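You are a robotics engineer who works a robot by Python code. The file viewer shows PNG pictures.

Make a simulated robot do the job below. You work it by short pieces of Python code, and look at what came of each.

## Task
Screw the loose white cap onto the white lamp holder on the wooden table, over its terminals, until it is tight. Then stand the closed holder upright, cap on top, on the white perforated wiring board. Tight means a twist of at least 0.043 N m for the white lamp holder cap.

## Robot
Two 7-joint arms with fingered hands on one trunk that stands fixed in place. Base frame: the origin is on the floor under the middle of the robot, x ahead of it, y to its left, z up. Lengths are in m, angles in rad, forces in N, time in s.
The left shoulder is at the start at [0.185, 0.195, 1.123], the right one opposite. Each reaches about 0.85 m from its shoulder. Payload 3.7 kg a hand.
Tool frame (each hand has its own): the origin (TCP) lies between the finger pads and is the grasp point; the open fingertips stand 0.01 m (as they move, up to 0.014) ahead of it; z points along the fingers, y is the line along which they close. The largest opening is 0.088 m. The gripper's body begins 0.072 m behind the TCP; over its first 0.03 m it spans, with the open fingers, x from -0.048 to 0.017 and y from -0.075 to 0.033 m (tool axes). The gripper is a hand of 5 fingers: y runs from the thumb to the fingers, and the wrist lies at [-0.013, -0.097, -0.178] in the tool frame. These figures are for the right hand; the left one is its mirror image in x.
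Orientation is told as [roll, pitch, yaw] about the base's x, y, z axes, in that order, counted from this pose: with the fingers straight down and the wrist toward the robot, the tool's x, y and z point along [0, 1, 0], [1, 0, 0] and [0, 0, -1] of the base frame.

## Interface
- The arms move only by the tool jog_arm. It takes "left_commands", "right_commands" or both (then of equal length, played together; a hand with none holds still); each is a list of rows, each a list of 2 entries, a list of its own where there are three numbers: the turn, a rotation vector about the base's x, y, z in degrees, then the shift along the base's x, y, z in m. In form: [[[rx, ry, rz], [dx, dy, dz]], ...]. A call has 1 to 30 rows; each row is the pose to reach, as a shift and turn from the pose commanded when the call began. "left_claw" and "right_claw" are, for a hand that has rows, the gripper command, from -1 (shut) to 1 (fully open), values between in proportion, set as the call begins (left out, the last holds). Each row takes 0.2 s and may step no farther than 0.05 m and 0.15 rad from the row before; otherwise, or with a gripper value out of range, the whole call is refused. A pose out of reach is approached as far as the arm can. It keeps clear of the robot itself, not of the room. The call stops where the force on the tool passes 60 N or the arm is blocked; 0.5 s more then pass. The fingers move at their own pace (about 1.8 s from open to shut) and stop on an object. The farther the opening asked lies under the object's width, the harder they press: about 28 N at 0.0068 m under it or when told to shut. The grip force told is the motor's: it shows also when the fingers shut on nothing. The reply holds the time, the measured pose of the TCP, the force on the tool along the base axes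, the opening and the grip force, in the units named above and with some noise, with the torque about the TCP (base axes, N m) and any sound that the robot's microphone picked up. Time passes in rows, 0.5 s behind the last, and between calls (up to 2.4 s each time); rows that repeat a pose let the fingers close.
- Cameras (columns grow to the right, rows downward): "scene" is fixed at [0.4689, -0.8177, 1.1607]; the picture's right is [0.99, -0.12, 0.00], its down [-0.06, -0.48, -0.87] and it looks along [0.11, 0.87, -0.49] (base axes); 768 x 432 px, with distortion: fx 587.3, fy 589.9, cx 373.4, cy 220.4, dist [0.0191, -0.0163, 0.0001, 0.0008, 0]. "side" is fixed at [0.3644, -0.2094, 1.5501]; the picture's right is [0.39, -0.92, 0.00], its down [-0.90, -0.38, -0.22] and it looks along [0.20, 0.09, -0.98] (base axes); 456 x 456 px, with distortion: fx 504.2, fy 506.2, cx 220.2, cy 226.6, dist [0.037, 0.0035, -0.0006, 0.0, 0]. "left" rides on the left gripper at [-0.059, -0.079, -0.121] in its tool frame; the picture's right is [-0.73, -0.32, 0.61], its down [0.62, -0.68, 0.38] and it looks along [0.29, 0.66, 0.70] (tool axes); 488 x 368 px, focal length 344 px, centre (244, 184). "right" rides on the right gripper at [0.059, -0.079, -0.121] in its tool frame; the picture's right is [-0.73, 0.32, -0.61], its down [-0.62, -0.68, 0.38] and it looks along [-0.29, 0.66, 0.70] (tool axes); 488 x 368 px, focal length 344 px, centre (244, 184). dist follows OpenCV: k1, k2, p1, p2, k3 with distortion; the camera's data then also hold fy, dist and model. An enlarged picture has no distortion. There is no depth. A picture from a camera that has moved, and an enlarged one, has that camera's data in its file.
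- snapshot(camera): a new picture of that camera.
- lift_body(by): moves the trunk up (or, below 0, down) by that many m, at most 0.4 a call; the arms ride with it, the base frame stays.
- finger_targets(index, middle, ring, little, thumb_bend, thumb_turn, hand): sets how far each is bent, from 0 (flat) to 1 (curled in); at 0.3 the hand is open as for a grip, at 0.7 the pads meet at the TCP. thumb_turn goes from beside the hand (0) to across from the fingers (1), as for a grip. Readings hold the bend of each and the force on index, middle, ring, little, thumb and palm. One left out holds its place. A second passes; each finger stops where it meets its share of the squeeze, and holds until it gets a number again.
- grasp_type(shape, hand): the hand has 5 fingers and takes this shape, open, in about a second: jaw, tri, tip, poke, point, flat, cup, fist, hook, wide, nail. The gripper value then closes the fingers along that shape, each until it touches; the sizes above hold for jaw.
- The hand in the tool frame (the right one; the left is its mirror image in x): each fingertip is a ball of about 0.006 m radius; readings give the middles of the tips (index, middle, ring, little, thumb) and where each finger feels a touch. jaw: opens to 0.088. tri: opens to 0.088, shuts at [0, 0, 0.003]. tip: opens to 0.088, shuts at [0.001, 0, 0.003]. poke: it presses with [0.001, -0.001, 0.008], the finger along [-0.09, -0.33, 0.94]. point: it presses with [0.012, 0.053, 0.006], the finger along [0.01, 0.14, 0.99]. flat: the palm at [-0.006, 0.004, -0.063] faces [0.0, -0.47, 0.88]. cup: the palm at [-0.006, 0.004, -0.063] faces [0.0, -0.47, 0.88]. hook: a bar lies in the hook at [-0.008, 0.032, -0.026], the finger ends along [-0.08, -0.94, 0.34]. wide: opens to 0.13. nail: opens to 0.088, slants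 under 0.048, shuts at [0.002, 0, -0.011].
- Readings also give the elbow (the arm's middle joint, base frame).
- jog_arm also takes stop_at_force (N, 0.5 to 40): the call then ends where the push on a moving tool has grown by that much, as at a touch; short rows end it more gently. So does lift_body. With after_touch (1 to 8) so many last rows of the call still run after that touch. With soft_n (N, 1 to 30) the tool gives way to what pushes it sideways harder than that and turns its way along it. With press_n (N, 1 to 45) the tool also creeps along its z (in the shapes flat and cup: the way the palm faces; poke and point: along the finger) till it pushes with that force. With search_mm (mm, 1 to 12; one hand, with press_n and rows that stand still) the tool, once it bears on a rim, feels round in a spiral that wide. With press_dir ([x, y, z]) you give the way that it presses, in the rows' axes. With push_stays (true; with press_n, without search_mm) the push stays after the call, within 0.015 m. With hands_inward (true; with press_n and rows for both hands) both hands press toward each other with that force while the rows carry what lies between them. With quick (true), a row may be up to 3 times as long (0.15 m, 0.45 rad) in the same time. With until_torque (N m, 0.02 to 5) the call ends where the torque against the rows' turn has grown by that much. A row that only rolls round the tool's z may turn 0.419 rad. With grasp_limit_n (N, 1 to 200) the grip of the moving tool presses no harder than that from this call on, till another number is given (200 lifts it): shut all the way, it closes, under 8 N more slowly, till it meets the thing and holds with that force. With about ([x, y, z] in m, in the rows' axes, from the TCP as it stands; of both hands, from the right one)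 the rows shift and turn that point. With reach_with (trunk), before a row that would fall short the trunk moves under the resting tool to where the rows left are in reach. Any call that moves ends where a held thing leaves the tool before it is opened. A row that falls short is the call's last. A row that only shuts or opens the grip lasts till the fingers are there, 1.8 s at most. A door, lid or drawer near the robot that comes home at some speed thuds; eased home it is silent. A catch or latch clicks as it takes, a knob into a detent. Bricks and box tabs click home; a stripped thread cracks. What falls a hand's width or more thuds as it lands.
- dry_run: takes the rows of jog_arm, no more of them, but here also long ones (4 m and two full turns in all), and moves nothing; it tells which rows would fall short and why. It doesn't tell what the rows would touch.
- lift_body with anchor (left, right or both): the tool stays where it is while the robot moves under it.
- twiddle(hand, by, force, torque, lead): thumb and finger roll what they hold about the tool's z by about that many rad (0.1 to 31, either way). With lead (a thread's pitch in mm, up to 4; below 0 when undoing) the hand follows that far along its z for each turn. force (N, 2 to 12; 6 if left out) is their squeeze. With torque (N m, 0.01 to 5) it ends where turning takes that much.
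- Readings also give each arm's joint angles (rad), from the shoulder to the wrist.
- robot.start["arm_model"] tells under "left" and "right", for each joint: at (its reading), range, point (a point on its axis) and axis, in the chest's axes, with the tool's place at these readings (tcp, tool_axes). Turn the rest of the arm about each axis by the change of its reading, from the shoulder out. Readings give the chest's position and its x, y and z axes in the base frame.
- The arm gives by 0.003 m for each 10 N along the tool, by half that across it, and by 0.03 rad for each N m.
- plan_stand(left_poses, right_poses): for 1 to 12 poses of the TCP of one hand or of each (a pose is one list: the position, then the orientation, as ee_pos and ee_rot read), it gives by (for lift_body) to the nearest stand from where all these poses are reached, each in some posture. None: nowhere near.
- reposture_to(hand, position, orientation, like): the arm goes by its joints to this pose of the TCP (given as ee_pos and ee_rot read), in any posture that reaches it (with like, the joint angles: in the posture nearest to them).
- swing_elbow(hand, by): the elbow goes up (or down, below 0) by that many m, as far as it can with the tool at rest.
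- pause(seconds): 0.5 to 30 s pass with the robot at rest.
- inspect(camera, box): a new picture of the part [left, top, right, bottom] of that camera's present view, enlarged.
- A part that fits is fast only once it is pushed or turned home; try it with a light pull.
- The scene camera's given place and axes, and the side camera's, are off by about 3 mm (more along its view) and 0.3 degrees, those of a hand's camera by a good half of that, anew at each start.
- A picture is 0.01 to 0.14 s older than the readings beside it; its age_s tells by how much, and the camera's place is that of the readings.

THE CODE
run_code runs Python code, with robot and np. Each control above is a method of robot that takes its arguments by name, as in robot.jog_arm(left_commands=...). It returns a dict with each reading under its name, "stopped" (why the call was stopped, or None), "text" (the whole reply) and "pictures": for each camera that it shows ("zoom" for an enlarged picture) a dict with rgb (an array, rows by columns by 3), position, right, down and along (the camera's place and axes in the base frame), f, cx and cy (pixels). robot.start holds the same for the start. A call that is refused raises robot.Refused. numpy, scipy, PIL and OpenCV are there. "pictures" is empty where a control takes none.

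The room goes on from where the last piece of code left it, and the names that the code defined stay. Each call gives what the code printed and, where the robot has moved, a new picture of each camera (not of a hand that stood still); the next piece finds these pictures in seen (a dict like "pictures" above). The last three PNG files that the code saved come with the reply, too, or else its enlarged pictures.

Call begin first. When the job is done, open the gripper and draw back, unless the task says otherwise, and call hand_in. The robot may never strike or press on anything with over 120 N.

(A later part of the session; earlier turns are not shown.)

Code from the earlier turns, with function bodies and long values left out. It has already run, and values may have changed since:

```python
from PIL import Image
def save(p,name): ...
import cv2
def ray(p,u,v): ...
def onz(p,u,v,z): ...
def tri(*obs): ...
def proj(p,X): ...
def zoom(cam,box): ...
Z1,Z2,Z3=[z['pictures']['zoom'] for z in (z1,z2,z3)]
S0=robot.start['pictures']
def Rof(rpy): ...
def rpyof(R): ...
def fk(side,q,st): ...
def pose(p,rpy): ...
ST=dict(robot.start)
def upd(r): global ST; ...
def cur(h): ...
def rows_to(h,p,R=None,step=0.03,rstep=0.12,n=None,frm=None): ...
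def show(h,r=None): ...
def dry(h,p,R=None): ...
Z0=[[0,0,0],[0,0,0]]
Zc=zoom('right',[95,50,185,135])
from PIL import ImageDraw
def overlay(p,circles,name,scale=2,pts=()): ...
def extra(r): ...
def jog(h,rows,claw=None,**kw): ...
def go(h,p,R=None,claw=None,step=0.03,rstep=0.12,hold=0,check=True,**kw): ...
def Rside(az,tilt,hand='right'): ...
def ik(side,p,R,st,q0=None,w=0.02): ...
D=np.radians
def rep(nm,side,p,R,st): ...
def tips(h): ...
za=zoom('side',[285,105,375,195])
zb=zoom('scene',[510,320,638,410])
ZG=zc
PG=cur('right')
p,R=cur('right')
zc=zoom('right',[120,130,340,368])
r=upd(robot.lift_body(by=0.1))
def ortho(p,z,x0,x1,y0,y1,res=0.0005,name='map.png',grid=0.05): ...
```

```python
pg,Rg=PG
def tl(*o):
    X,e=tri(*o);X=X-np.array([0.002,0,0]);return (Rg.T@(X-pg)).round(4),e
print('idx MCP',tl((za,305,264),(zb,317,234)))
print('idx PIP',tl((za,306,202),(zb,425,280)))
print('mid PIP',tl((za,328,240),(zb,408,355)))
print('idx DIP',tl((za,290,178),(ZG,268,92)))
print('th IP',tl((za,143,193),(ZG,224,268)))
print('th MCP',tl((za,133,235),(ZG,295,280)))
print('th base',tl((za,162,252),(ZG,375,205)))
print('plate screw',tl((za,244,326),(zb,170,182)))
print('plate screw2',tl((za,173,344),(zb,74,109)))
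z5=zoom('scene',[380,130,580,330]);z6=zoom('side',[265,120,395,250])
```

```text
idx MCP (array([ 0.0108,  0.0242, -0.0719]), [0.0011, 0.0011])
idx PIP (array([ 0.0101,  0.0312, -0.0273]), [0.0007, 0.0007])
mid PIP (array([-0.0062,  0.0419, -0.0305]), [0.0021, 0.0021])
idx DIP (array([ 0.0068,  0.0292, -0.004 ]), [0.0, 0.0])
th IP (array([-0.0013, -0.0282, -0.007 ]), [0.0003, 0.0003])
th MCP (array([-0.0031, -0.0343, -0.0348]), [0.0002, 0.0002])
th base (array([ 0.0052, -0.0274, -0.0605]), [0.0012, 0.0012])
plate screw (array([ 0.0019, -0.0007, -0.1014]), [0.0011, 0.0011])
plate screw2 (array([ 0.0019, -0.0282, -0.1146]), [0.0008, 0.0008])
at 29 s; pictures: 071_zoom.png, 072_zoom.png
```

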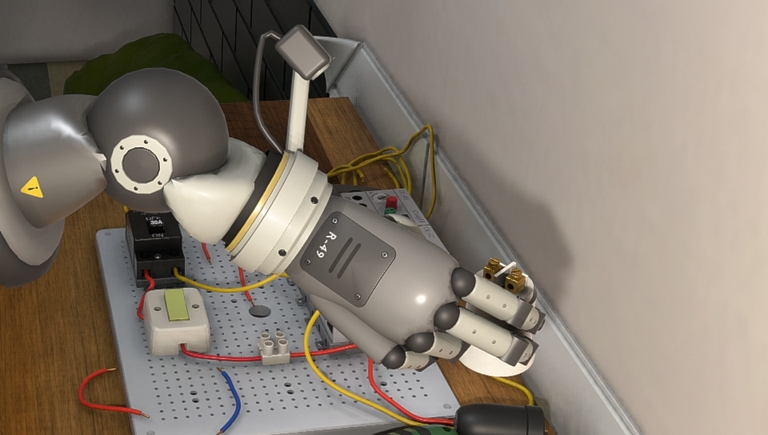

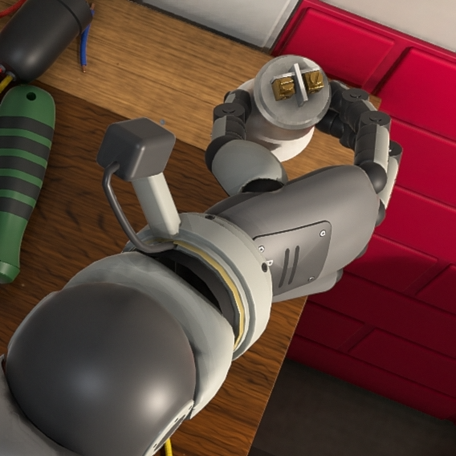

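```python
def handmodel(open_=0.0):
    o=open_
    ch={'idx':[((0.007,0.021+o,0.003),.006),((0.008,0.030+o,-0.005),.007),((0.009,0.036+o*.6,-0.028),.008),((0.011,0.024,-0.072),.009)],
    'mid':[((-0.008,0.021+o,0.003),.006),((-0.008,0.031+o,-0.005),.007),((-0.007,0.042+o*.6,-0.03),.008),((-0.008,0.027,-0.075),.009)],
    'ring':[((-0.021,-0.005,-0.054),.006),((-0.023,0.002,-0.035),.007),((-0.024,0.022,-0.031),.008),((-0.025,0.022,-0.072),.009)],
    'lit':[((-0.031,-0.005,-0.059),.006),((-0.034,0.0,-0.044),.007),((-0.037,0.018,-0.041),.007),((-0.039,0.015,-0.072),.009)],
    'th':[((0,-0.022-o,0.002),.006),((-0.001,-0.029-o,-0.007),.008),((-0.002,-0.034-o*.6,-0.035),.009),((0.003,-0.027-o*.3,-0.06),.016),((0,-0.02,-0.085),.016)],
    'palm1':[((0.006,0.015,-0.08),.014),((0.002,-0.035,-0.118),.017)],'palm2':[((-0.033,0.01,-0.08),.014),((-0.028,-0.035,-0.118),.017)],'palm3':[((-0.013,0.015,-0.08),.014),((-0.013,-0.035,-0.118),.017)],
    'cuff':[((-0.013,-0.058,-0.148),.036),((-0.013,-0.097,-0.178),.04)],
    'cam':[((0.02,-0.058,-0.14),.008),((0.063,-0.086,-0.129),.008),((0.064,-0.087,-0.13),.019)]}
    P=[];N=[]
    for k,c in ch.items():
        for (a,ra),(b,rb) in zip(c[:-1],c[1:]):
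            for t in np.linspace(0,1,6):P.append(np.r_[np.array(a)*(1-t)+np.array(b)*t,ra*(1-t)+rb*t]);N.append(k)
    return np.array(P),N
def hw(h,p,R,o=0):
    P,N=handmodel(o);Q=P[:,:3].copy()
    if h=='left':Q[:,0]*=-1
    return Q@R.T+p,P[:,3],N
def clear(pr,Rr,pl,Rl,ol=0,orr=0):
    A,ra,Na=hw('right',pr,Rr,orr);B,rb,Nb=hw('left',pl,Rl,ol)
    d=np.linalg.norm(A[:,None]-B[None],axis=2)-ra[:,None]-rb[None]
    i,j=np.unravel_index(d.argmin(),d.shape);return round(d.min()*1000,1),Na[i],Nb[j]
for th,h0 in ((35,0.022),(28,0.023),(24,0.025)):
    Rr=Rside(0,D(th));pr=np.array([0,0,h0])-0.003*Rr[:,2]
    A,ra,Na=hw('right',pr,Rr);print('tilt',th,'lowest',(A[:,2]-ra).min().round(4),Na[(A[:,2]-ra).argmin()])
    for dl in range(60,-181,-15):
        Rl=Rof([0,0,D(-90+dl)]);print('  ',dl,clear(pr,Rr,np.array([0,0,0.053]),Rl),clear(pr,Rr,np.array([0,0,0.053]),Rl,0.005))
```

```text
tilt 35 lowest 0.0094 mid
   60 (np.float64(2.9), 'th', 'th') (np.float64(-2.0), 'th', 'th')
   45 (np.float64(4.3), 'th', 'th') (np.float64(0.1), 'th', 'th')
   30 (np.float64(6.5), 'idx', 'idx') (np.float64(5.0), 'th', 'th')
   15 (np.float64(1.6), 'cam', 'cam') (np.float64(1.6), 'cam', 'cam')
   0 (np.float64(-4.7), 'cam', 'cam') (np.float64(-4.7), 'cam', 'cam')
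   -15 (np.float64(-0.6), 'idx', 'idx') (np.float64(-3.3), 'idx', 'idx')
   -30 (np.float64(-1.3), 'idx', 'idx') (np.float64(-5.7), 'idx', 'idx')
   -45 (np.float64(-1.6), 'idx', 'mid') (np.float64(-5.7), 'idx', 'mid')
   -60 (np.float64(-2.4), 'idx', 'mid') (np.float64(-6.4), 'idx', 'mid')
   -75 (np.float64(-0.1), 'idx', 'mid') (np.float64(-2.9), 'idx', 'mid')
   -90 (np.float64(3.0), 'th', 'idx') (np.float64(0.4), 'th', 'idx')
   -105 (np.float64(0.8), 'th', 'idx') (np.float64(-3.1), 'th', 'idx')
   -120 (np.float64(-0.1), 'th', 'mid') (np.float64(-3.8), 'th', 'mid')
   -135 (np.float64(-1.3), 'th', 'mid') (np.float64(-4.8), 'th', 'mid')
   -150 (np.float64(1.9), 'th', 'mid') (np.float64(-1.6), 'th', 'mid')
   -165 (np.float64(6.5), 'th', 'mid') (np.float64(4.0), 'th', 'mid')
   -180 (np.float64(5.2), 'idx', 'th') (np.float64(2.9), 'idx', 'th')
tilt 28 lowest 0.004 lit
   60 (np.float64(7.2), 'th', 'th') (np.float64(2.5), 'th', 'th')
   45 (np.float64(8.8), 'th', 'th') (np.float64(4.9), 'th', 'th')
   30 (np.float64(6.6), 'idx', 'idx') (np.float64(6.6), 'idx', 'idx')
   15 (np.float64(4.4), 'idx', 'idx') (np.float64(3.0), 'idx', 'idx')
   0 (np.float64(3.1), 'idx', 'idx') (np.float64(0.4), 'idx', 'idx')
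   -15 (np.float64(2.2), 'idx', 'idx') (np.float64(-0.6), 'idx', 'idx')
   -30 (np.float64(1.4), 'idx', 'idx') (np.float64(-2.7), 'idx', 'idx')
   -45 (np.float64(1.6), 'idx', 'mid') (np.float64(-1.4), 'idx', 'mid')
   -60 (np.float64(0.6), 'idx', 'mid') (np.float64(-2.9), 'idx', 'mid')
   -75 (np.float64(3.6), 'idx', 'mid') (np.float64(0.2), 'idx', 'mid')
   -90 (np.float64(7.4), 'th', 'idx') (np.float64(4.1), 'th', 'idx')
   -105 (np.float64(5.6), 'th', 'idx') (np.float64(1.1), 'th', 'idx')
   -120 (np.float64(5.0), 'th', 'mid') (np.float64(1.1), 'th', 'mid')
   -135 (np.float64(4.3), 'th', 'mid') (np.float64(0.2), 'th', 'mid')
   -150 (np.float64(6.2), 'th', 'mid') (np.float64(3.0), 'th', 'mid')
   -165 (np.float64(8.1), 'idx', 'th') (np.float64(6.1), 'th', 'mid')
   -180 (np.float64(5.7), 'idx', 'th') (np.float64(3.9), 'idx', 'th')
tilt 24 lowest 0.0021 lit
   60 (np.float64(9.0), 'th', 'th') (np.float64(4.5), 'th', 'th')
   45 (np.float64(7.7), 'idx', 'idx') (np.float64(6.7), 'th', 'th')
   30 (np.float64(5.1), 'idx', 'idx') (np.float64(5.4), 'idx', 'idx')
   15 (np.float64(3.6), 'idx', 'idx') (np.float64(2.2), 'idx', 'idx')
   0 (np.float64(2.5), 'idx', 'idx') (np.float64(-0.1), 'idx', 'idx')
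   -15 (np.float64(2.2), 'idx', 'idx') (np.float64(-0.7), 'idx', 'idx')
   -30 (np.float64(2.6), 'idx', 'idx') (np.float64(-1.5), 'idx', 'idx')
   -45 (np.float64(1.7), 'idx', 'mid') (np.float64(-1.1), 'idx', 'mid')
   -60 (np.float64(1.7), 'idx', 'mid') (np.float64(-2.1), 'idx', 'mid')
   -75 (np.float64(4.9), 'idx', 'mid') (np.float64(1.3), 'idx', 'mid')
   -90 (np.float64(9.5), 'th', 'idx') (np.float64(5.9), 'th', 'idx')
   -105 (np.float64(7.4), 'th', 'idx') (np.float64(3.1), 'th', 'idx')
   -120 (np.float64(7.3), 'th', 'mid') (np.float64(3.3), 'th', 'mid')
   -135 (np.float64(6.5), 'th', 'mid') (np.float64(2.1), 'th', 'mid')
   -150 (np.float64(7.9), 'th', 'mid') (np.float64(4.8), 'th', 'mid')
   -165 (np.float64(6.6), 'idx', 'th') (np.float64(5.7), 'th', 'mid')
   -180 (np.float64(4.8), 'idx', 'th') (np.float64(3.0), 'idx', 'th')
at 29 s; pictures: none, as the robot has not moved
```

```python
Rr=Rside(0,D(35));pr=np.array([0,0,0.017])-0.003*Rr[:,2]
print([(dl,float(clear(pr,Rr,np.array([0,0,0.054]),Rof([0,0,D(-90+dl)]))[0]),float(clear(pr,Rr,np.array([0,0,0.054]),Rof([0,0,D(-90+dl)]),0.005)[0])) for dl in range(120,-181,-15)])
RW=Rside(D(55),D(35))
r=go('right',[0.58,-0.20,0.70],Rside(D(45),D(35)),step=0.025)
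dry('right',[0.484,0.04,0.66],RW)
```

```text
[(120, 4.8, 0.5), (105, 9.3, 6.0), (90, 9.8, 6.9), (75, 5.4, 1.0), (60, 4.3, -0.5), (45, 6.4, 2.4), (30, 11.0, 8.4), (15, 6.7, 6.7), (0, 1.2, 1.2), (-15, 2.5, 0.3), (-30, 1.1, -2.9), (-45, 1.8, -1.3), (-60, 0.2, -4.2), (-75, 2.0, -1.3), (-90, 4.5, 1.4), (-105, 2.6, -1.9), (-120, 2.5, -1.6), (-135, 1.1, -2.8), (-150, 3.9, 0.9), (-165, 9.0, 7.6), (-180, 9.6, 7.6)]
right pos [0.5774, -0.2021, 0.7038] rot [0.968, 0.004, -0.788] F [-0.3, -0.4, -0.2] T [0.03, -0.02, 0.0] w 0.0286 gf 11.9 ff [5.8, 4.9, 0.0, 0.0, 10.8, 0.0] elbow [0.0997, -0.2936, 0.8166] stopped None
   > right joints allow a turn about the tool's z of: [1.92, -5.236]
every row is in reach
right fingertips at the last pose, as now bent (base frame): [[0.507, 0.035, 0.664], [0.502, 0.029, 0.652], [0.451, -0.003, 0.674], [0.445, -0.01, 0.668], [0.471, 0.055, 0.658]]
at 31 s; pictures: scene, right, side
```

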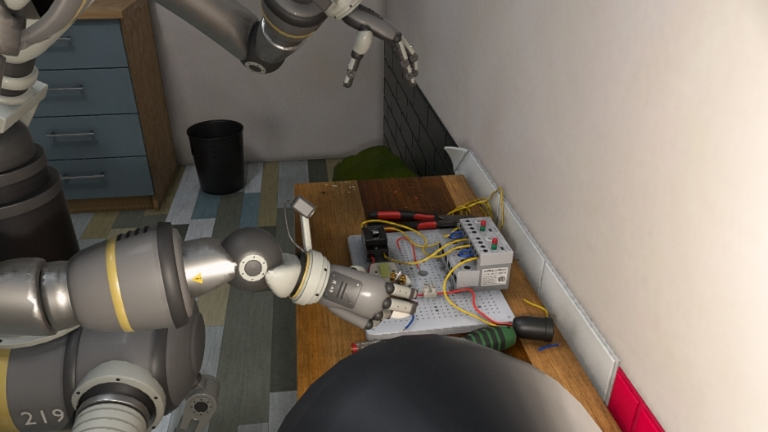

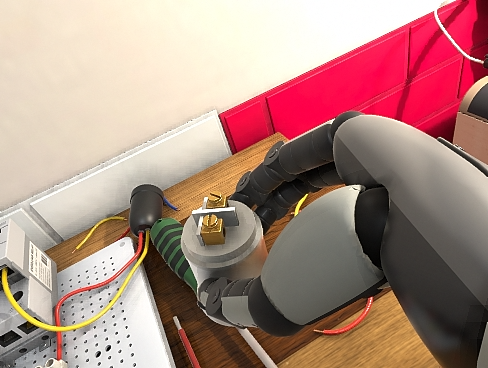

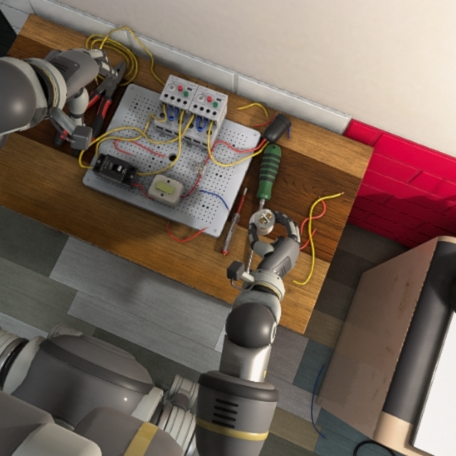

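```python
r=go('right',[0.50,-0.08,0.69],RW,step=0.025)
Pb1=robot.snapshot(camera='right')['pictures']['right']
r=go('right',[0.484,0.04,0.66],RW,step=0.025)
r=go('right',[0.484,0.04,0.61],RW,step=0.015,hold=2)
sc=robot.snapshot(camera='scene')['pictures']['scene']
def zat(cam,X,w,h=None):
    p=robot.snapshot(camera=cam)['pictures'][cam];u,v=proj(p,X)[0];h=h or w*p['rgb'].shape[0]/p['rgb'].shape[1]
    Hh,Ww=p['rgb'].shape[:2]
    u=np.clip(u,w/2,Ww-w/2);v=np.clip(v,h/2,Hh-h/2)
    return zoom(cam,[u-w/2,v-h/2,u+w/2,v+h/2])
zb=zat('scene',[0.485,0.04,0.61],128);za=zat('side',[0.485,0.04,0.62],76);zc=zoom('right',[120,130,340,368])
```

```text
right pos [0.5025, -0.0784, 0.6888] rot [0.964, -0.001, -0.61] F [-0.3, -0.3, -0.3] T [0.02, 0.0, -0.02] w 0.0286 gf 11.6 ff [6.5, 4.9, 0.0, 0.1, 11.4, 0.1] elbow [0.0428, -0.2382, 0.8237] stopped None
   > right joints allow a turn about the tool's z of: [0.698, -5.061]
right pos [0.4841, 0.0413, 0.6638] rot [0.957, -0.004, -0.611] F [0.2, -0.4, -0.5] T [0.01, -0.02, -0.04] w 0.0284 gf 12.2 ff [5.6, 5.4, 0.0, 0.0, 11.1, 0.0] elbow [0.1018, -0.243, 0.8018] stopped None
   > right joints allow a turn about the tool's z of: [1.222, -5.585]
right pos [0.4859, 0.0382, 0.6069] rot [0.959, 0.002, -0.608] F [-0.7, -0.2, -1.3] T [-0.04, 0.02, 0.02] w 0.0286 gf 12.2 ff [5.7, 5.3, 0.1, 0.1, 10.9, 0.0] elbow [0.1062, -0.2321, 0.8005] stopped None
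   > right joints allow a turn about the tool's z of: [1.571, -5.411]
at 37 s; pictures: scene, right, side, 086_zoom.png, 088_zoom.png, 089_zoom.png
```

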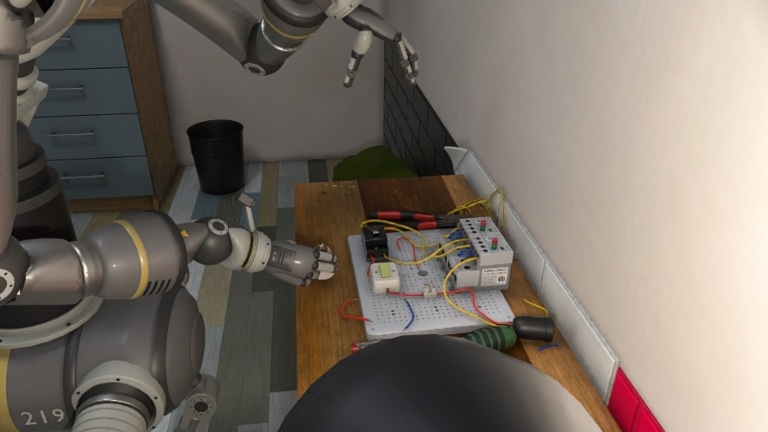

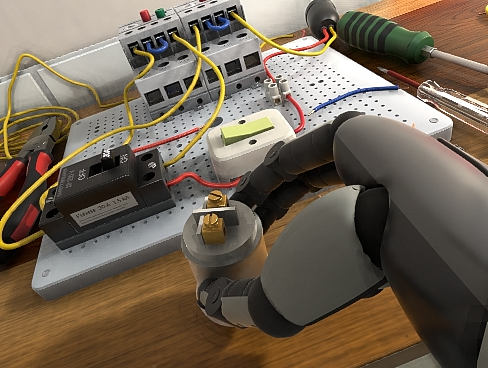

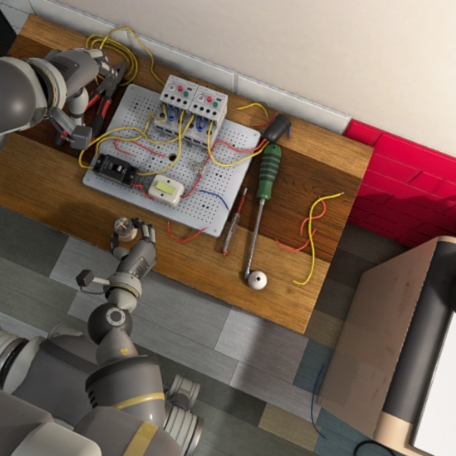

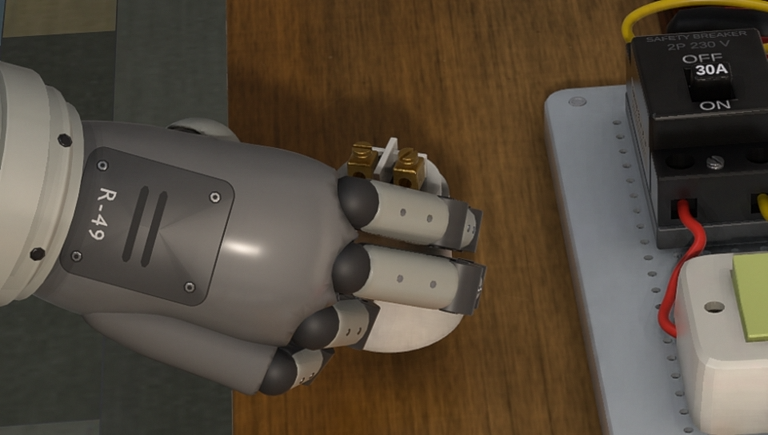

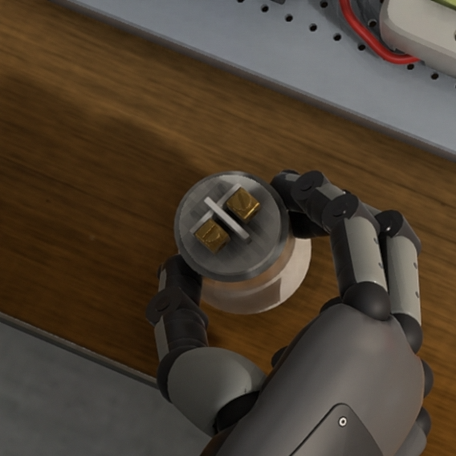

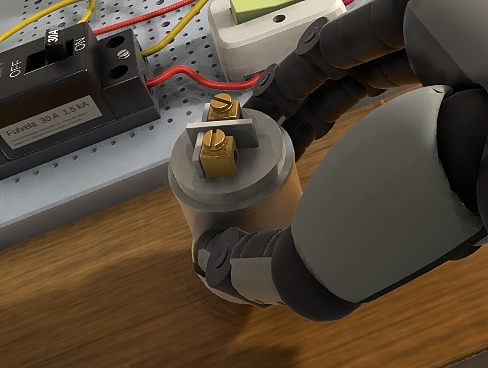

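```python
r=jog('right',[[[0,0,0],[0,0,-0.003*(i+1)]] for i in range(4)]+[[[0,0,0],[0,0,-0.012-0.001*(i+1)]] for i in range(13)],stop_at_force=3)
r=upd(robot.pause(seconds=1));show('right',r)
zc=zoom('right',[120,130,340,368])
```

```text
right pos [0.4858, 0.0379, 0.5897] rot [0.959, 0.001, -0.609] F [0.2, 0.0, 1.1] T [0.0, -0.02, -0.02] w 0.0288 gf 12.3 ff [5.8, 6.2, 0.0, 0.0, 11.6, 0.0] elbow [0.1064, -0.2244, 0.7994] stopped stopped in row 11 (right hand): the force on the tool changed by as much as was asked; the commanded pose now lies on the row's line, as far along as the tool got
   > right joints allow a turn about the tool's z of: [2.967, -5.236]
   > stopped in row 11 (right hand): the force on the tool changed by as much as was asked; the commanded pose now lies on the row's line, as far along as the tool got
right pos [0.483, 0.0383, 0.5907] rot [0.959, 0.003, -0.609] F [0.7, 0.8, 1.8] T [-0.03, 0.01, -0.03] w 0.0288 gf 11.7 ff [5.7, 5.9, 0.0, 0.1, 11.6, 0.0] elbow [0.1098, -0.2245, 0.7977] stopped None
at 40 s; pictures: scene, right, side, 093_zoom.png
```

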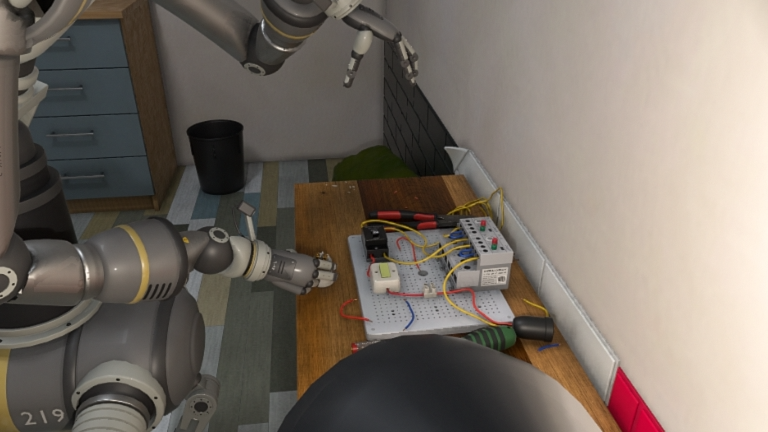

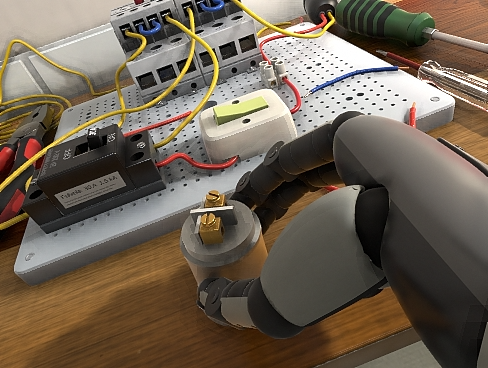

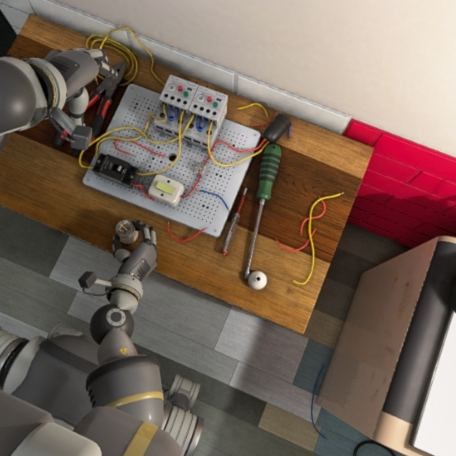

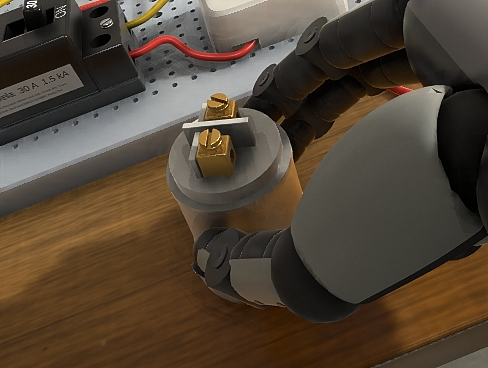

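```python
r=jog('right',[Z0]*4,claw=-0.1)
r=jog('right',[Z0]*4,claw=0.45)
zb=zat('scene',[0.485,0.04,0.6],128);za=zat('side',[0.485,0.04,0.6],76);zc=zoom('right',[120,130,340,368])
```

```text
right pos [0.4831, 0.0384, 0.5905] rot [0.959, 0.003, -0.609] F [0.0, 0.4, 0.5] T [-0.03, -0.01, -0.02] w 0.0395 gf 0.1 ff [0.0, 0.0, 0.1, 0.0, 0.0, 0.0] elbow [0.1098, -0.2245, 0.7977] stopped None
   > right joints allow a turn about the tool's z of: [2.967, -5.236]
right pos [0.4831, 0.0383, 0.5905] rot [0.959, 0.003, -0.609] F [0.0, 0.4, 0.7] T [-0.01, -0.02, 0.02] w 0.062 gf 0.1 ff [0.1, 0.0, 0.1, 0.0, 0.0, 0.1] elbow [0.1098, -0.2245, 0.7977] stopped None
   > right joints allow a turn about the tool's z of: [2.967, -5.236]
at 44 s; pictures: scene, right, side, 098_zoom.png, 100_zoom.png, 101_zoom.png
```

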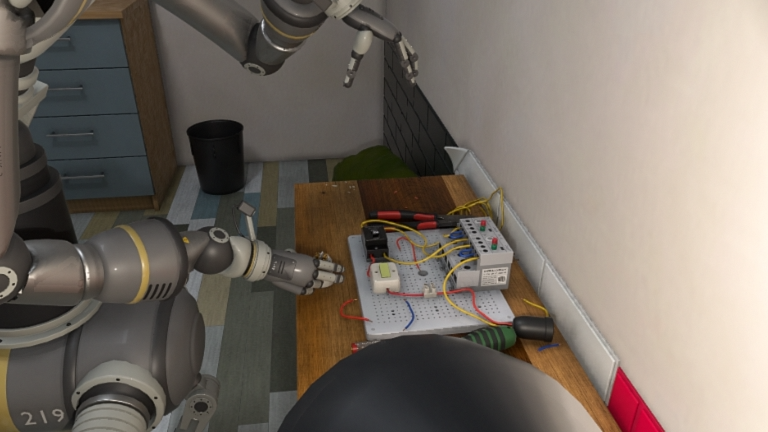

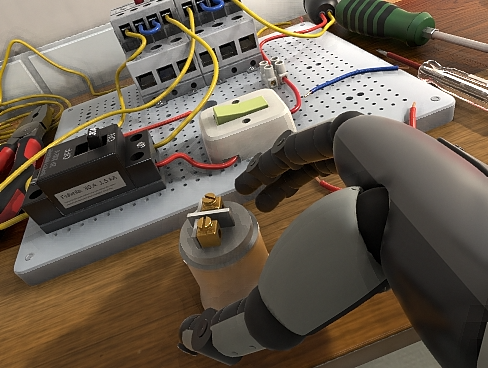

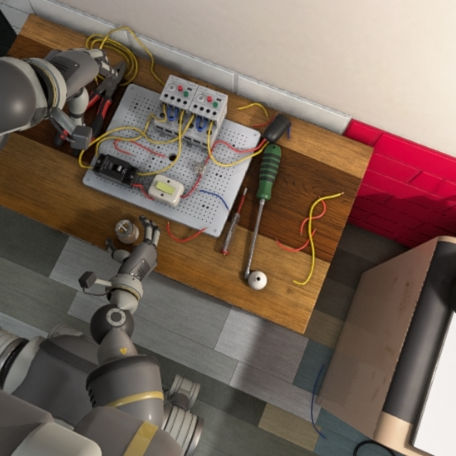

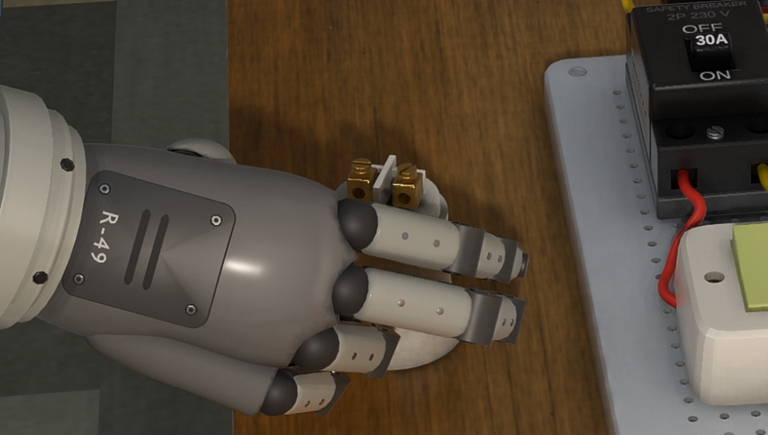

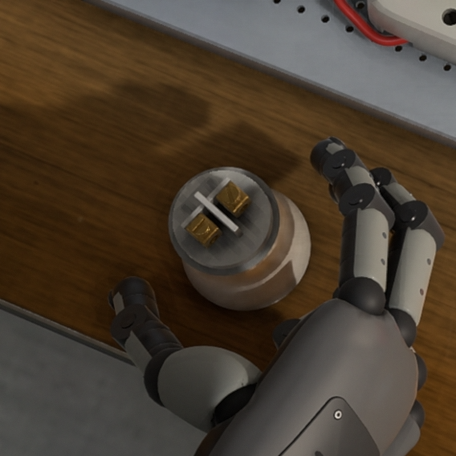

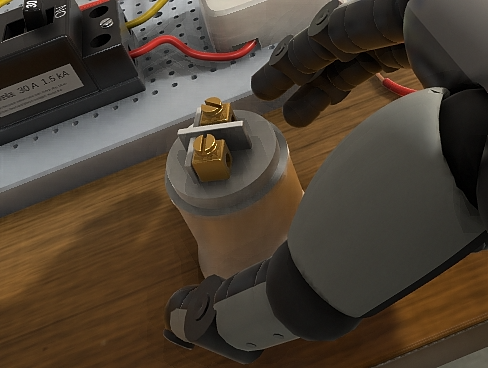

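```python
Hc1=zc;Hside=za;Hscene=zb
p,R=cur('right')
r=go('right',p-0.06*RW[:,2]+[0,0,0.015],RW,step=0.015,hold=3)
Hc2=zat('right',[0.482,0.04,0.6],140)
r=go('right',[0.49,-0.10,0.69],RW,step=0.025,hold=2)
Hc3=zat('right',[0.482,0.04,0.6],100)
r=go('right',[0.54,-0.38,0.75],Rside(D(25),D(35)),step=0.03)
Hscene=zat('scene',[0.485,0.04,0.6],128)
```

```text
right pos [0.4552, -0.0016, 0.6407] rot [0.959, 0.003, -0.609] F [-0.3, -0.7, 0.0] T [-0.02, 0.0, 0.0] w 0.062 gf 0.0 ff [0.0, 0.0, 0.0, 0.0, 0.1, 0.0] elbow [0.0713, -0.2708, 0.8159] stopped None
   > right joints allow a turn about the tool's z of: [1.92, -5.061]
right pos [0.4918, -0.0992, 0.6903] rot [0.962, -0.002, -0.613] F [0.7, -0.4, -1.3] T [0.01, -0.02, 0.01] w 0.062 gf 0.0 ff [0.0, 0.0, 0.0, 0.1, 0.0, 0.0] elbow [0.1053, -0.3725, 0.8507] stopped None
   > right joints allow a turn about the tool's z of: [2.443, -0.349]
right pos [0.5396, -0.3829, 0.7489] rot [0.961, -0.002, -1.135] F [-0.1, -0.4, -0.5] T [-0.01, 0.01, 0.03] w 0.062 gf 0.1 ff [0.0, 0.1, 0.0, 0.0, 0.0, 0.1] elbow [0.0845, -0.4578, 0.9424] stopped None
   > right joints allow a turn about the tool's z of: [2.269, -0.524]
at 50 s; pictures: scene, right, side, 106_zoom.png, 110_zoom.png, 114_zoom.png
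```

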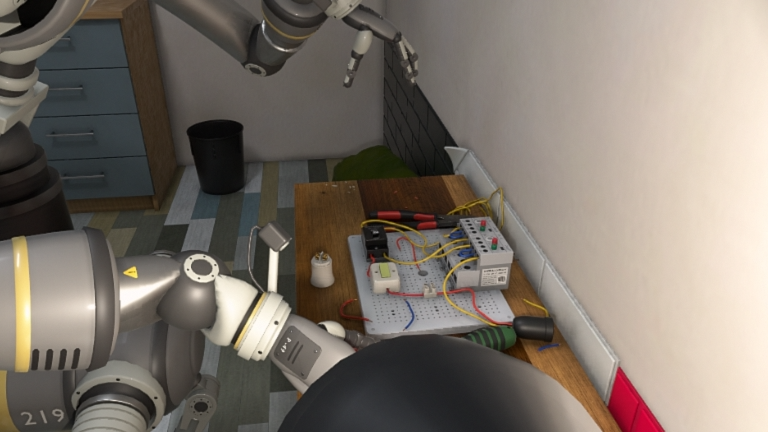

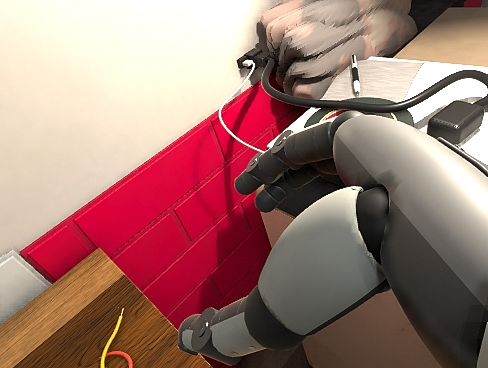

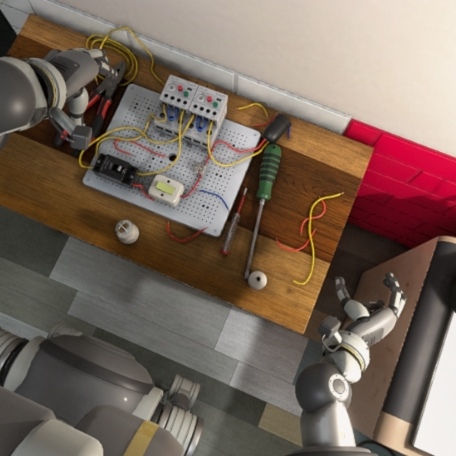

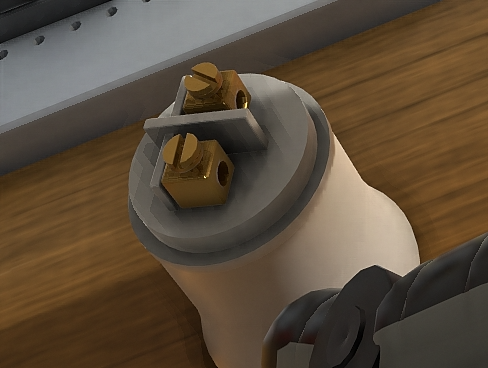

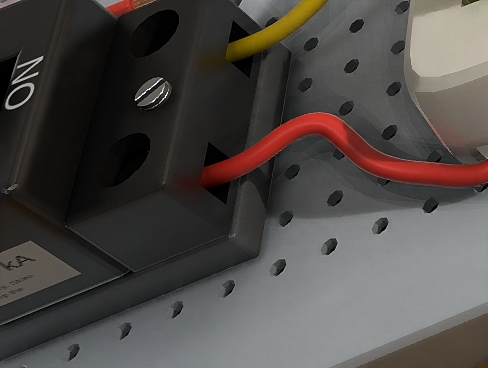

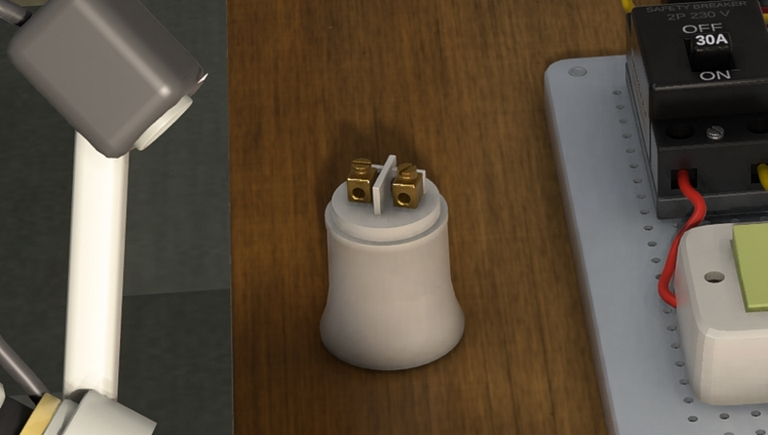

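```python
r=upd(robot.grasp_type(shape='tri',hand='left'));extra(r)
RL=Rof([0,0,D(-15)])
r=go('left',[0.54,0.0,0.76],RL,claw=0.25,step=0.03)
r=go('left',[0.5,-0.2305,0.67],RL,step=0.03,hold=2)
Cl1=zat('left',[0.4995,-0.2305,0.575],100)
print(ST['left_fingertips'])
```

```text
left pos [0.543, -0.0002, 0.7593] rot [-0.001, -0.004, -0.258] F [0.7, 1.0, -0.4] T [0.01, -0.01, 0.02] w 0.0552 gf 0.1 ff [0.0, 0.1, 0.0, 0.1, 0.1, 0.0] elbow [0.3373, 0.3094, 0.8495] stopped None
   > left joints allow a turn about the tool's z of: [4.189, -1.396]
left pos [0.4954, -0.2284, 0.6694] rot [0.005, 0.0, -0.265] F [0.9, 0.0, 0.9] T [0.01, -0.01, -0.01] w 0.0554 gf 0.0 ff [0.0, 0.0, 0.0, 0.1, 0.0, 0.1] elbow [0.3708, 0.1178, 0.8557] stopped None
   > left joints allow a turn about the tool's z of: [2.443, -0.698]
[[-0.007, 0.0325, 0.0044], [0.0068, 0.0323, 0.0032], [0.0206, -0.0062, -0.0475], [0.0311, -0.0076, -0.0517], [0.0001, -0.0339, 0.0029]]
at 55 s; pictures: scene, left, side, 122_zoom.png
```

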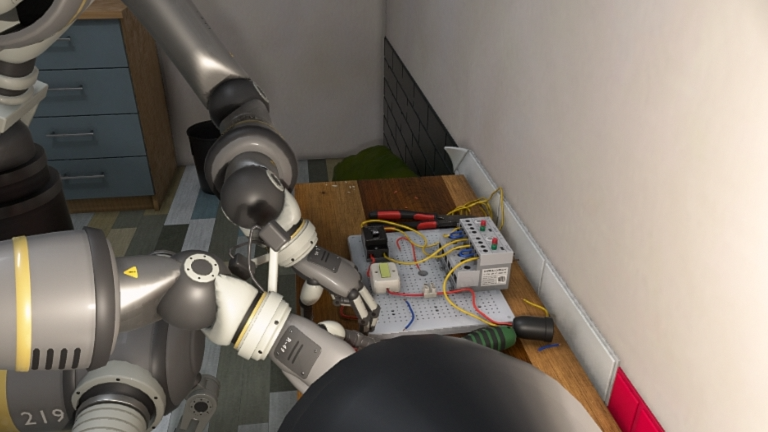

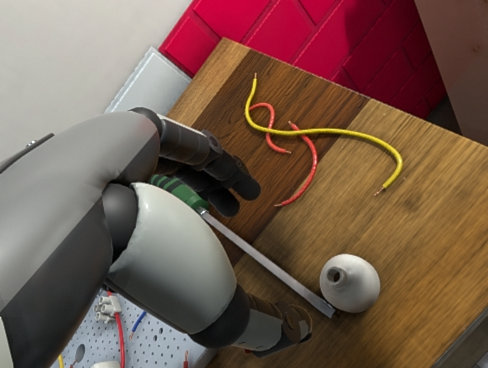

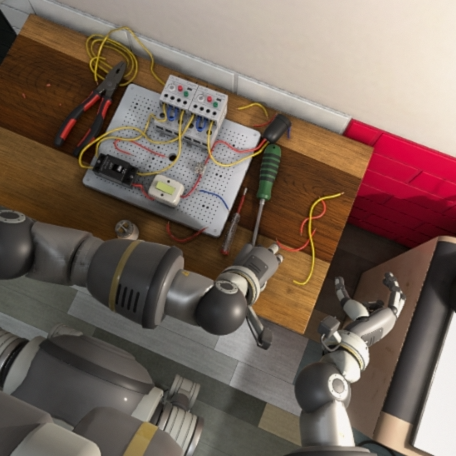

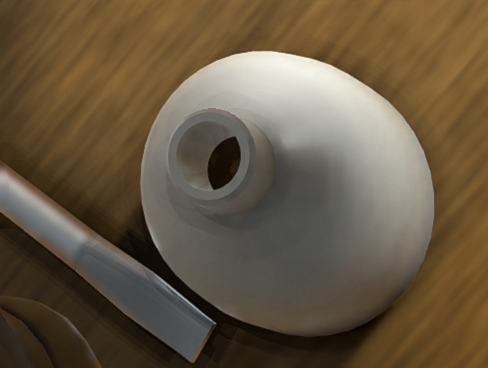

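```python
for i in range(3):
    r=upd(robot.pause(seconds=1));print(r['left_ee_pos'],r['left_ee_rot'],r['left_joint angles'],r['chest position'])
Cl1=zat('left',[0.4995,-0.2305,0.575],100)
r=go('left',[0.4995,-0.2305,0.615],RL,step=0.012,hold=2)
for i in range(2):
    r=upd(robot.pause(seconds=1));print(r['left_ee_pos'],r['left_ee_rot'],r['left_joint angles'],r['chest position'])
Cl2=zat('left',[0.4995,-0.2305,0.575],130)
```

```text
[0.4952, -0.2284, 0.6697] [0.004, 0.0, -0.266] [1.07, -0.15, -1.484, 1.428, -0.033, -1.419, 1.267] [0.1668, 0.0006, 1.1326]
[0.4953, -0.2284, 0.6697] [0.004, 0.0, -0.266] [1.07, -0.15, -1.484, 1.428, -0.033, -1.419, 1.267] [0.1668, 0.0006, 1.1326]
[0.4952, -0.2285, 0.6697] [0.004, 0.0, -0.266] [1.07, -0.15, -1.484, 1.428, -0.033, -1.419, 1.267] [0.1668, 0.0006, 1.1326]
left pos [0.4999, -0.2326, 0.6162] rot [-0.006, 0.0, -0.257] F [-0.8, 0.1, 0.6] T [0.0, -0.02, 0.03] w 0.0554 gf 0.1 ff [0.0, 0.0, 0.1, 0.1, 0.1, 0.0] elbow [0.3577, 0.1035, 0.8495] stopped None
   > left joints allow a turn about the tool's z of: [1.222, -0.524]
[0.4999, -0.2326, 0.6164] [-0.006, 0.0, -0.257] [1.035, -0.183, -1.518, 1.236, -0.075, -1.257, 1.325] [0.1676, -0.0013, 1.1321]
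[0.4999, -0.2326, 0.6164] [-0.006, 0.0, -0.257] [1.035, -0.183, -1.518, 1.236, -0.075, -1.257, 1.325] [0.1676, -0.0013, 1.1321]
at 61 s; pictures: scene, left, side, 128_zoom.png, 134_zoom.png
```

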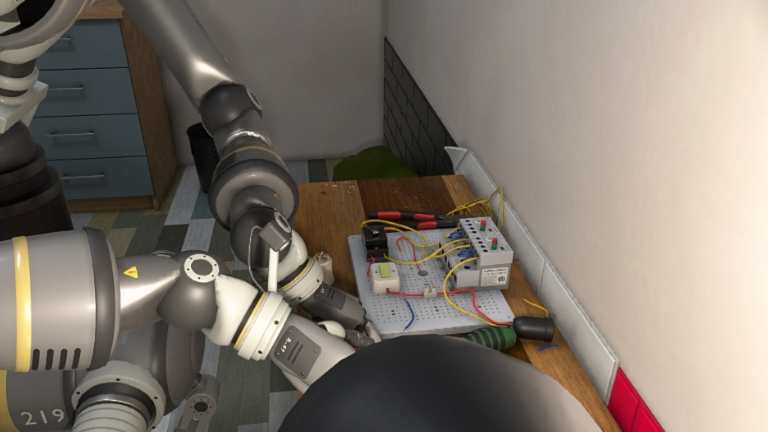

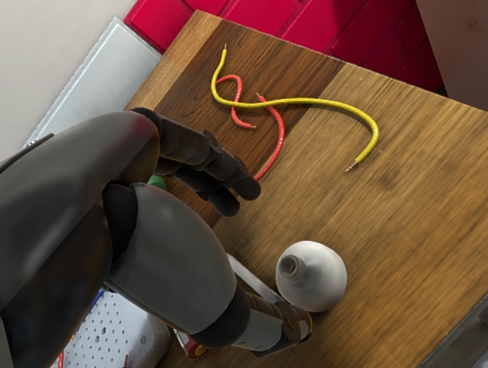

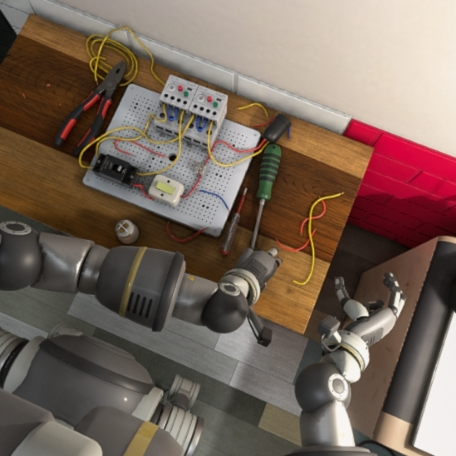

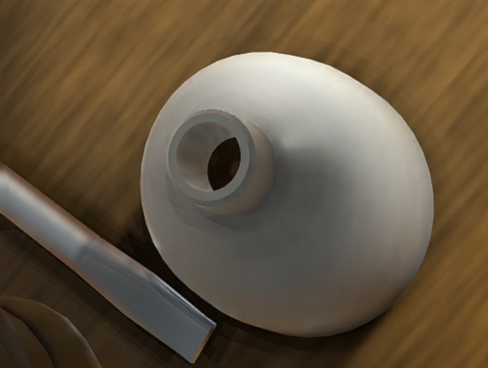

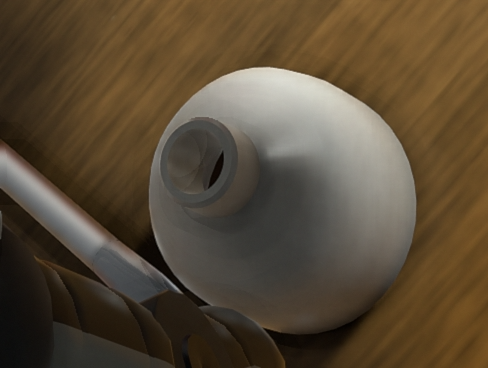

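```python
print(tri((Cl1,208,155),(Cl2,199,162)))
print(tri((Cl1,208,155),(Cl2,199,162),(Z2,229,219),(Zc,286,136)))
print(tri((Cl2,199,162),(Zc,286,136)),tri((Cl2,199,162),(Z2,229,219)))
for z in (0.591,0.593,0.595):print(onz(Cl1,208,155,z),onz(Cl2,199,162,z),onz(Zc,286,136,z),onz(Z2,229,219,z))
zt=zoom('left',[180,130,380,368]);tp=tips('left')
overlay(zt,[(t,0.006,'red') for t in tp[[0,1,4]]],'o2.png',pts=[(t,'red') for t in tp[[0,1,4]]])
```

```text
(array([ 0.5009, -0.2312,  0.5864]), [0.0005, 0.0005])
(array([ 0.501 , -0.2308,  0.587 ]), [0.0009, 0.0006, 0.0004, 0.0012])
(array([ 0.506 , -0.229 ,  0.5782]), [0.0005, 0.0005]) (array([ 0.5007, -0.2306,  0.5862]), [0.0, 0.0])
[ 0.4991 -0.2324  0.591 ] [ 0.4978 -0.2318  0.591 ] [ 0.5    -0.2304  0.591 ] [ 0.5    -0.2305  0.591 ]
[ 0.4981 -0.2327  0.593 ] [ 0.4966 -0.2323  0.593 ] [ 0.499  -0.2306  0.593 ] [ 0.4997 -0.2304  0.593 ]
[ 0.4972 -0.233   0.595 ] [ 0.4954 -0.2328  0.595 ] [ 0.498  -0.2308  0.595 ] [ 0.4994 -0.2304  0.595 ]
at 61 s; pictures: o2.png
```

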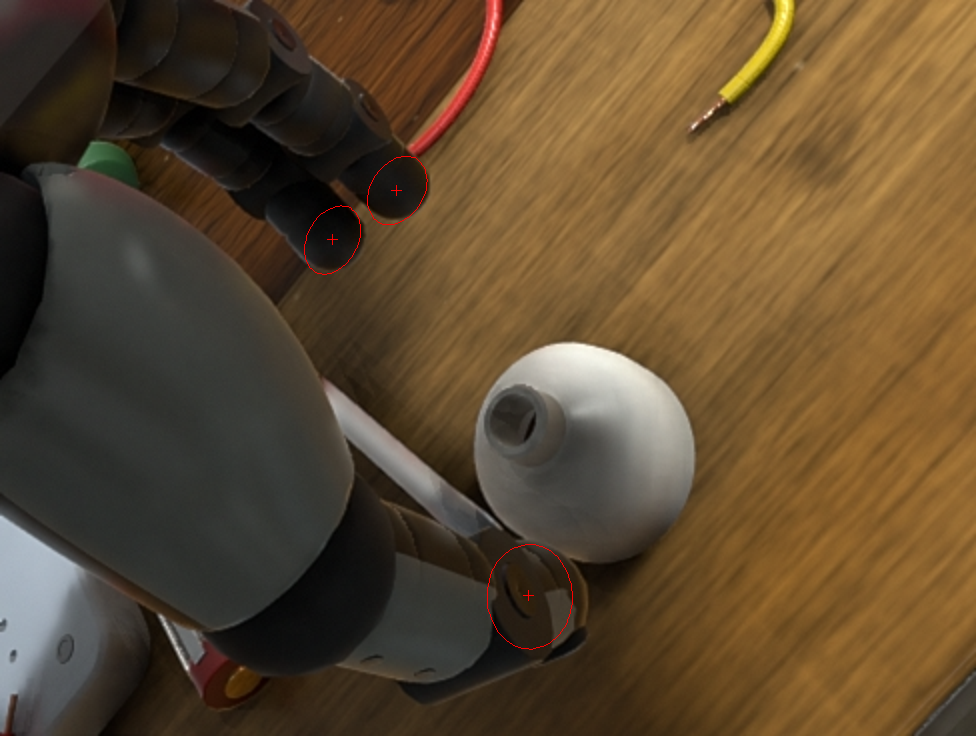

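```python
def capmask(p,seed):
    im=p['rgb'].astype(np.uint8);b=cv2.GaussianBlur(im,(3,3),0).astype(float)
    m=((b[...,2]/(b[...,0]+1)>0.68)&(b.sum(2)>90)).astype(np.uint8)
    m=cv2.morphologyEx(m,cv2.MORPH_OPEN,np.ones((7,7),np.uint8))
    n,l=cv2.connectedComponents(m);m=(l==l[seed[1],seed[0]]).astype(np.uint8)
    c=max(cv2.findContours(m,cv2.RETR_EXTERNAL,cv2.CHAIN_APPROX_NONE)[0],key=len)
    m=np.zeros_like(m);cv2.fillPoly(m,[c],1);return m
for p,seed,uv in ((Cl1,(330,200),(208,155)),(Cl2,(330,200),(199,162))):
    m=capmask(p,seed);c=onz(p,*uv,0.589)
    t=np.linspace(0,2*np.pi,180);out=[]
    for z in np.arange(0.556,0.590,0.002):
        best=0
        for rr in np.arange(0.003,0.021,0.0001):
            q=proj(p,np.stack([c[0]+rr*np.cos(t),c[1]+rr*np.sin(t),np.full_like(t,z)],1)).round().astype(int)
            q[:,0]=q[:,0].clip(0,487);q[:,1]=q[:,1].clip(0,367)
            if m[q[:,1],q[:,0]].mean()>0.9:best=rr
        out.append((round(z,3),round(best*1000,1)))
    print([(float(a),float(b)) for a,b in out])
c=onz(Cl1,208,155,0.589)
overlay(Cl1,[((c[0],c[1],z),rr,col) for z,rr,col in ((0.560,0.0173,'red'),(0.566,0.0175,'green'),(0.572,0.017,'blue'),(0.578,0.0145,'yellow'),(0.589,0.0055,'red'))],'o1.png')
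```

```text
[(0.556, 15.2), (0.558, 15.7), (0.56, 15.9), (0.562, 16.3), (0.564, 16.7), (0.566, 16.9), (0.568, 17.0), (0.57, 17.4), (0.572, 17.3), (0.574, 16.6), (0.576, 15.6), (0.578, 14.6), (0.58, 13.5), (0.582, 12.5), (0.584, 11.4), (0.586, 10.3), (0.588, 9.3)]
[(0.556, 12.3), (0.558, 12.8), (0.56, 13.5), (0.562, 13.9), (0.564, 14.3), (0.566, 14.9), (0.568, 15.4), (0.57, 15.8), (0.572, 16.1), (0.574, 16.9), (0.576, 16.1), (0.578, 14.8), (0.58, 13.5), (0.582, 12.1), (0.584, 10.8), (0.586, 9.4), (0.588, 8.0)]
at 61 s; pictures: o1.png
```

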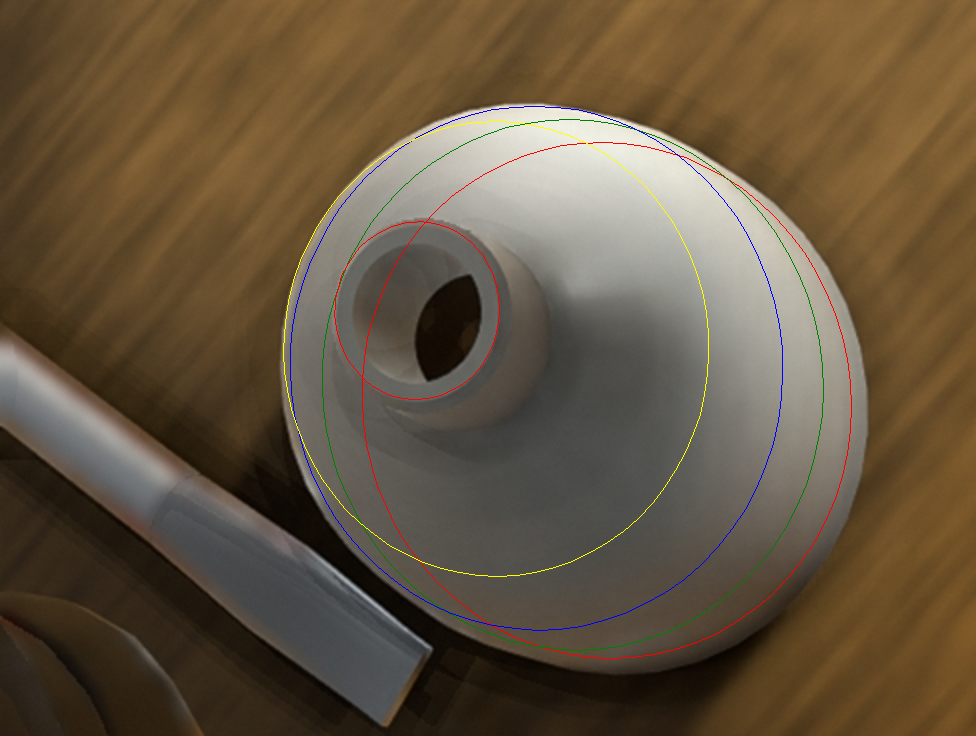

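```python
r=jog('left',[[[0,0,0],[-0.0015*(i+1)/4,0.0005*(i+1)/4,-0.008*(i+1)]] for i in range(4)]+[[[0,0,0],[-0.0015,0.0005,-0.032]]]*2)
r=jog('left',[[[0,0,0],[0,0,-0.001*(i+1)]] for i in range(20)],stop_at_force=3)
r=upd(robot.pause(seconds=1));show('left',r);print(tips('left'),r.get('left_touch'))
Cl3=zat('left',[0.4995,-0.2305,0.575],200)
```

```text
left pos [0.5003, -0.2333, 0.5828] rot [-0.006, 0.0, -0.257] F [-0.8, 0.5, -0.4] T [0.01, 0.01, -0.01] w 0.0554 gf 0.1 ff [0.0, 0.0, 0.0, 0.0, 0.0, 0.0] elbow [0.3493, 0.0941, 0.847] stopped None
   > left joints allow a turn about the tool's z of: [1.047, -0.349]
left pos [0.5015, -0.2311, 0.5714] rot [-0.006, -0.002, -0.257] F [-0.4, 0.1, 1.1] T [0.0, -0.03, -0.01] w 0.0554 gf 0.0 ff [0.1, 1.0, 0.0, 0.0, 0.0, 0.1] elbow [0.3421, 0.0934, 0.8489] stopped stopped in row 17 (left hand): the force on the tool changed by as much as was asked; the commanded pose now lies on the row's line, as far along as the tool got
   > left joints allow a turn about the tool's z of: [1.047, -0.349]
   > stopped in row 17 (left hand): the force on the tool changed by as much as was asked; the commanded pose now lies on the row's line, as far along as the tool got
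left pos [0.5011, -0.2315, 0.5711] rot [-0.006, -0.002, -0.257] F [-0.3, 0.7, 2.3] T [0.04, -0.06, -0.02] w 0.0553 gf 0.1 ff [0.1, 2.0, 0.1, 0.0, 0.1, 0.1] elbow [0.3421, 0.0934, 0.8489] stopped None
[[ 0.5308 -0.2466  0.5668]
 [ 0.5352 -0.2333  0.5675]
 [ 0.5003 -0.2097  0.6185]
 [ 0.5016 -0.1992  0.6226]
 [ 0.4683 -0.2228  0.5681]] [None, [0.0099, 0.0324, 0.0098], None, None, None]
at 67 s; pictures: scene, left, side, 141_zoom.png
```

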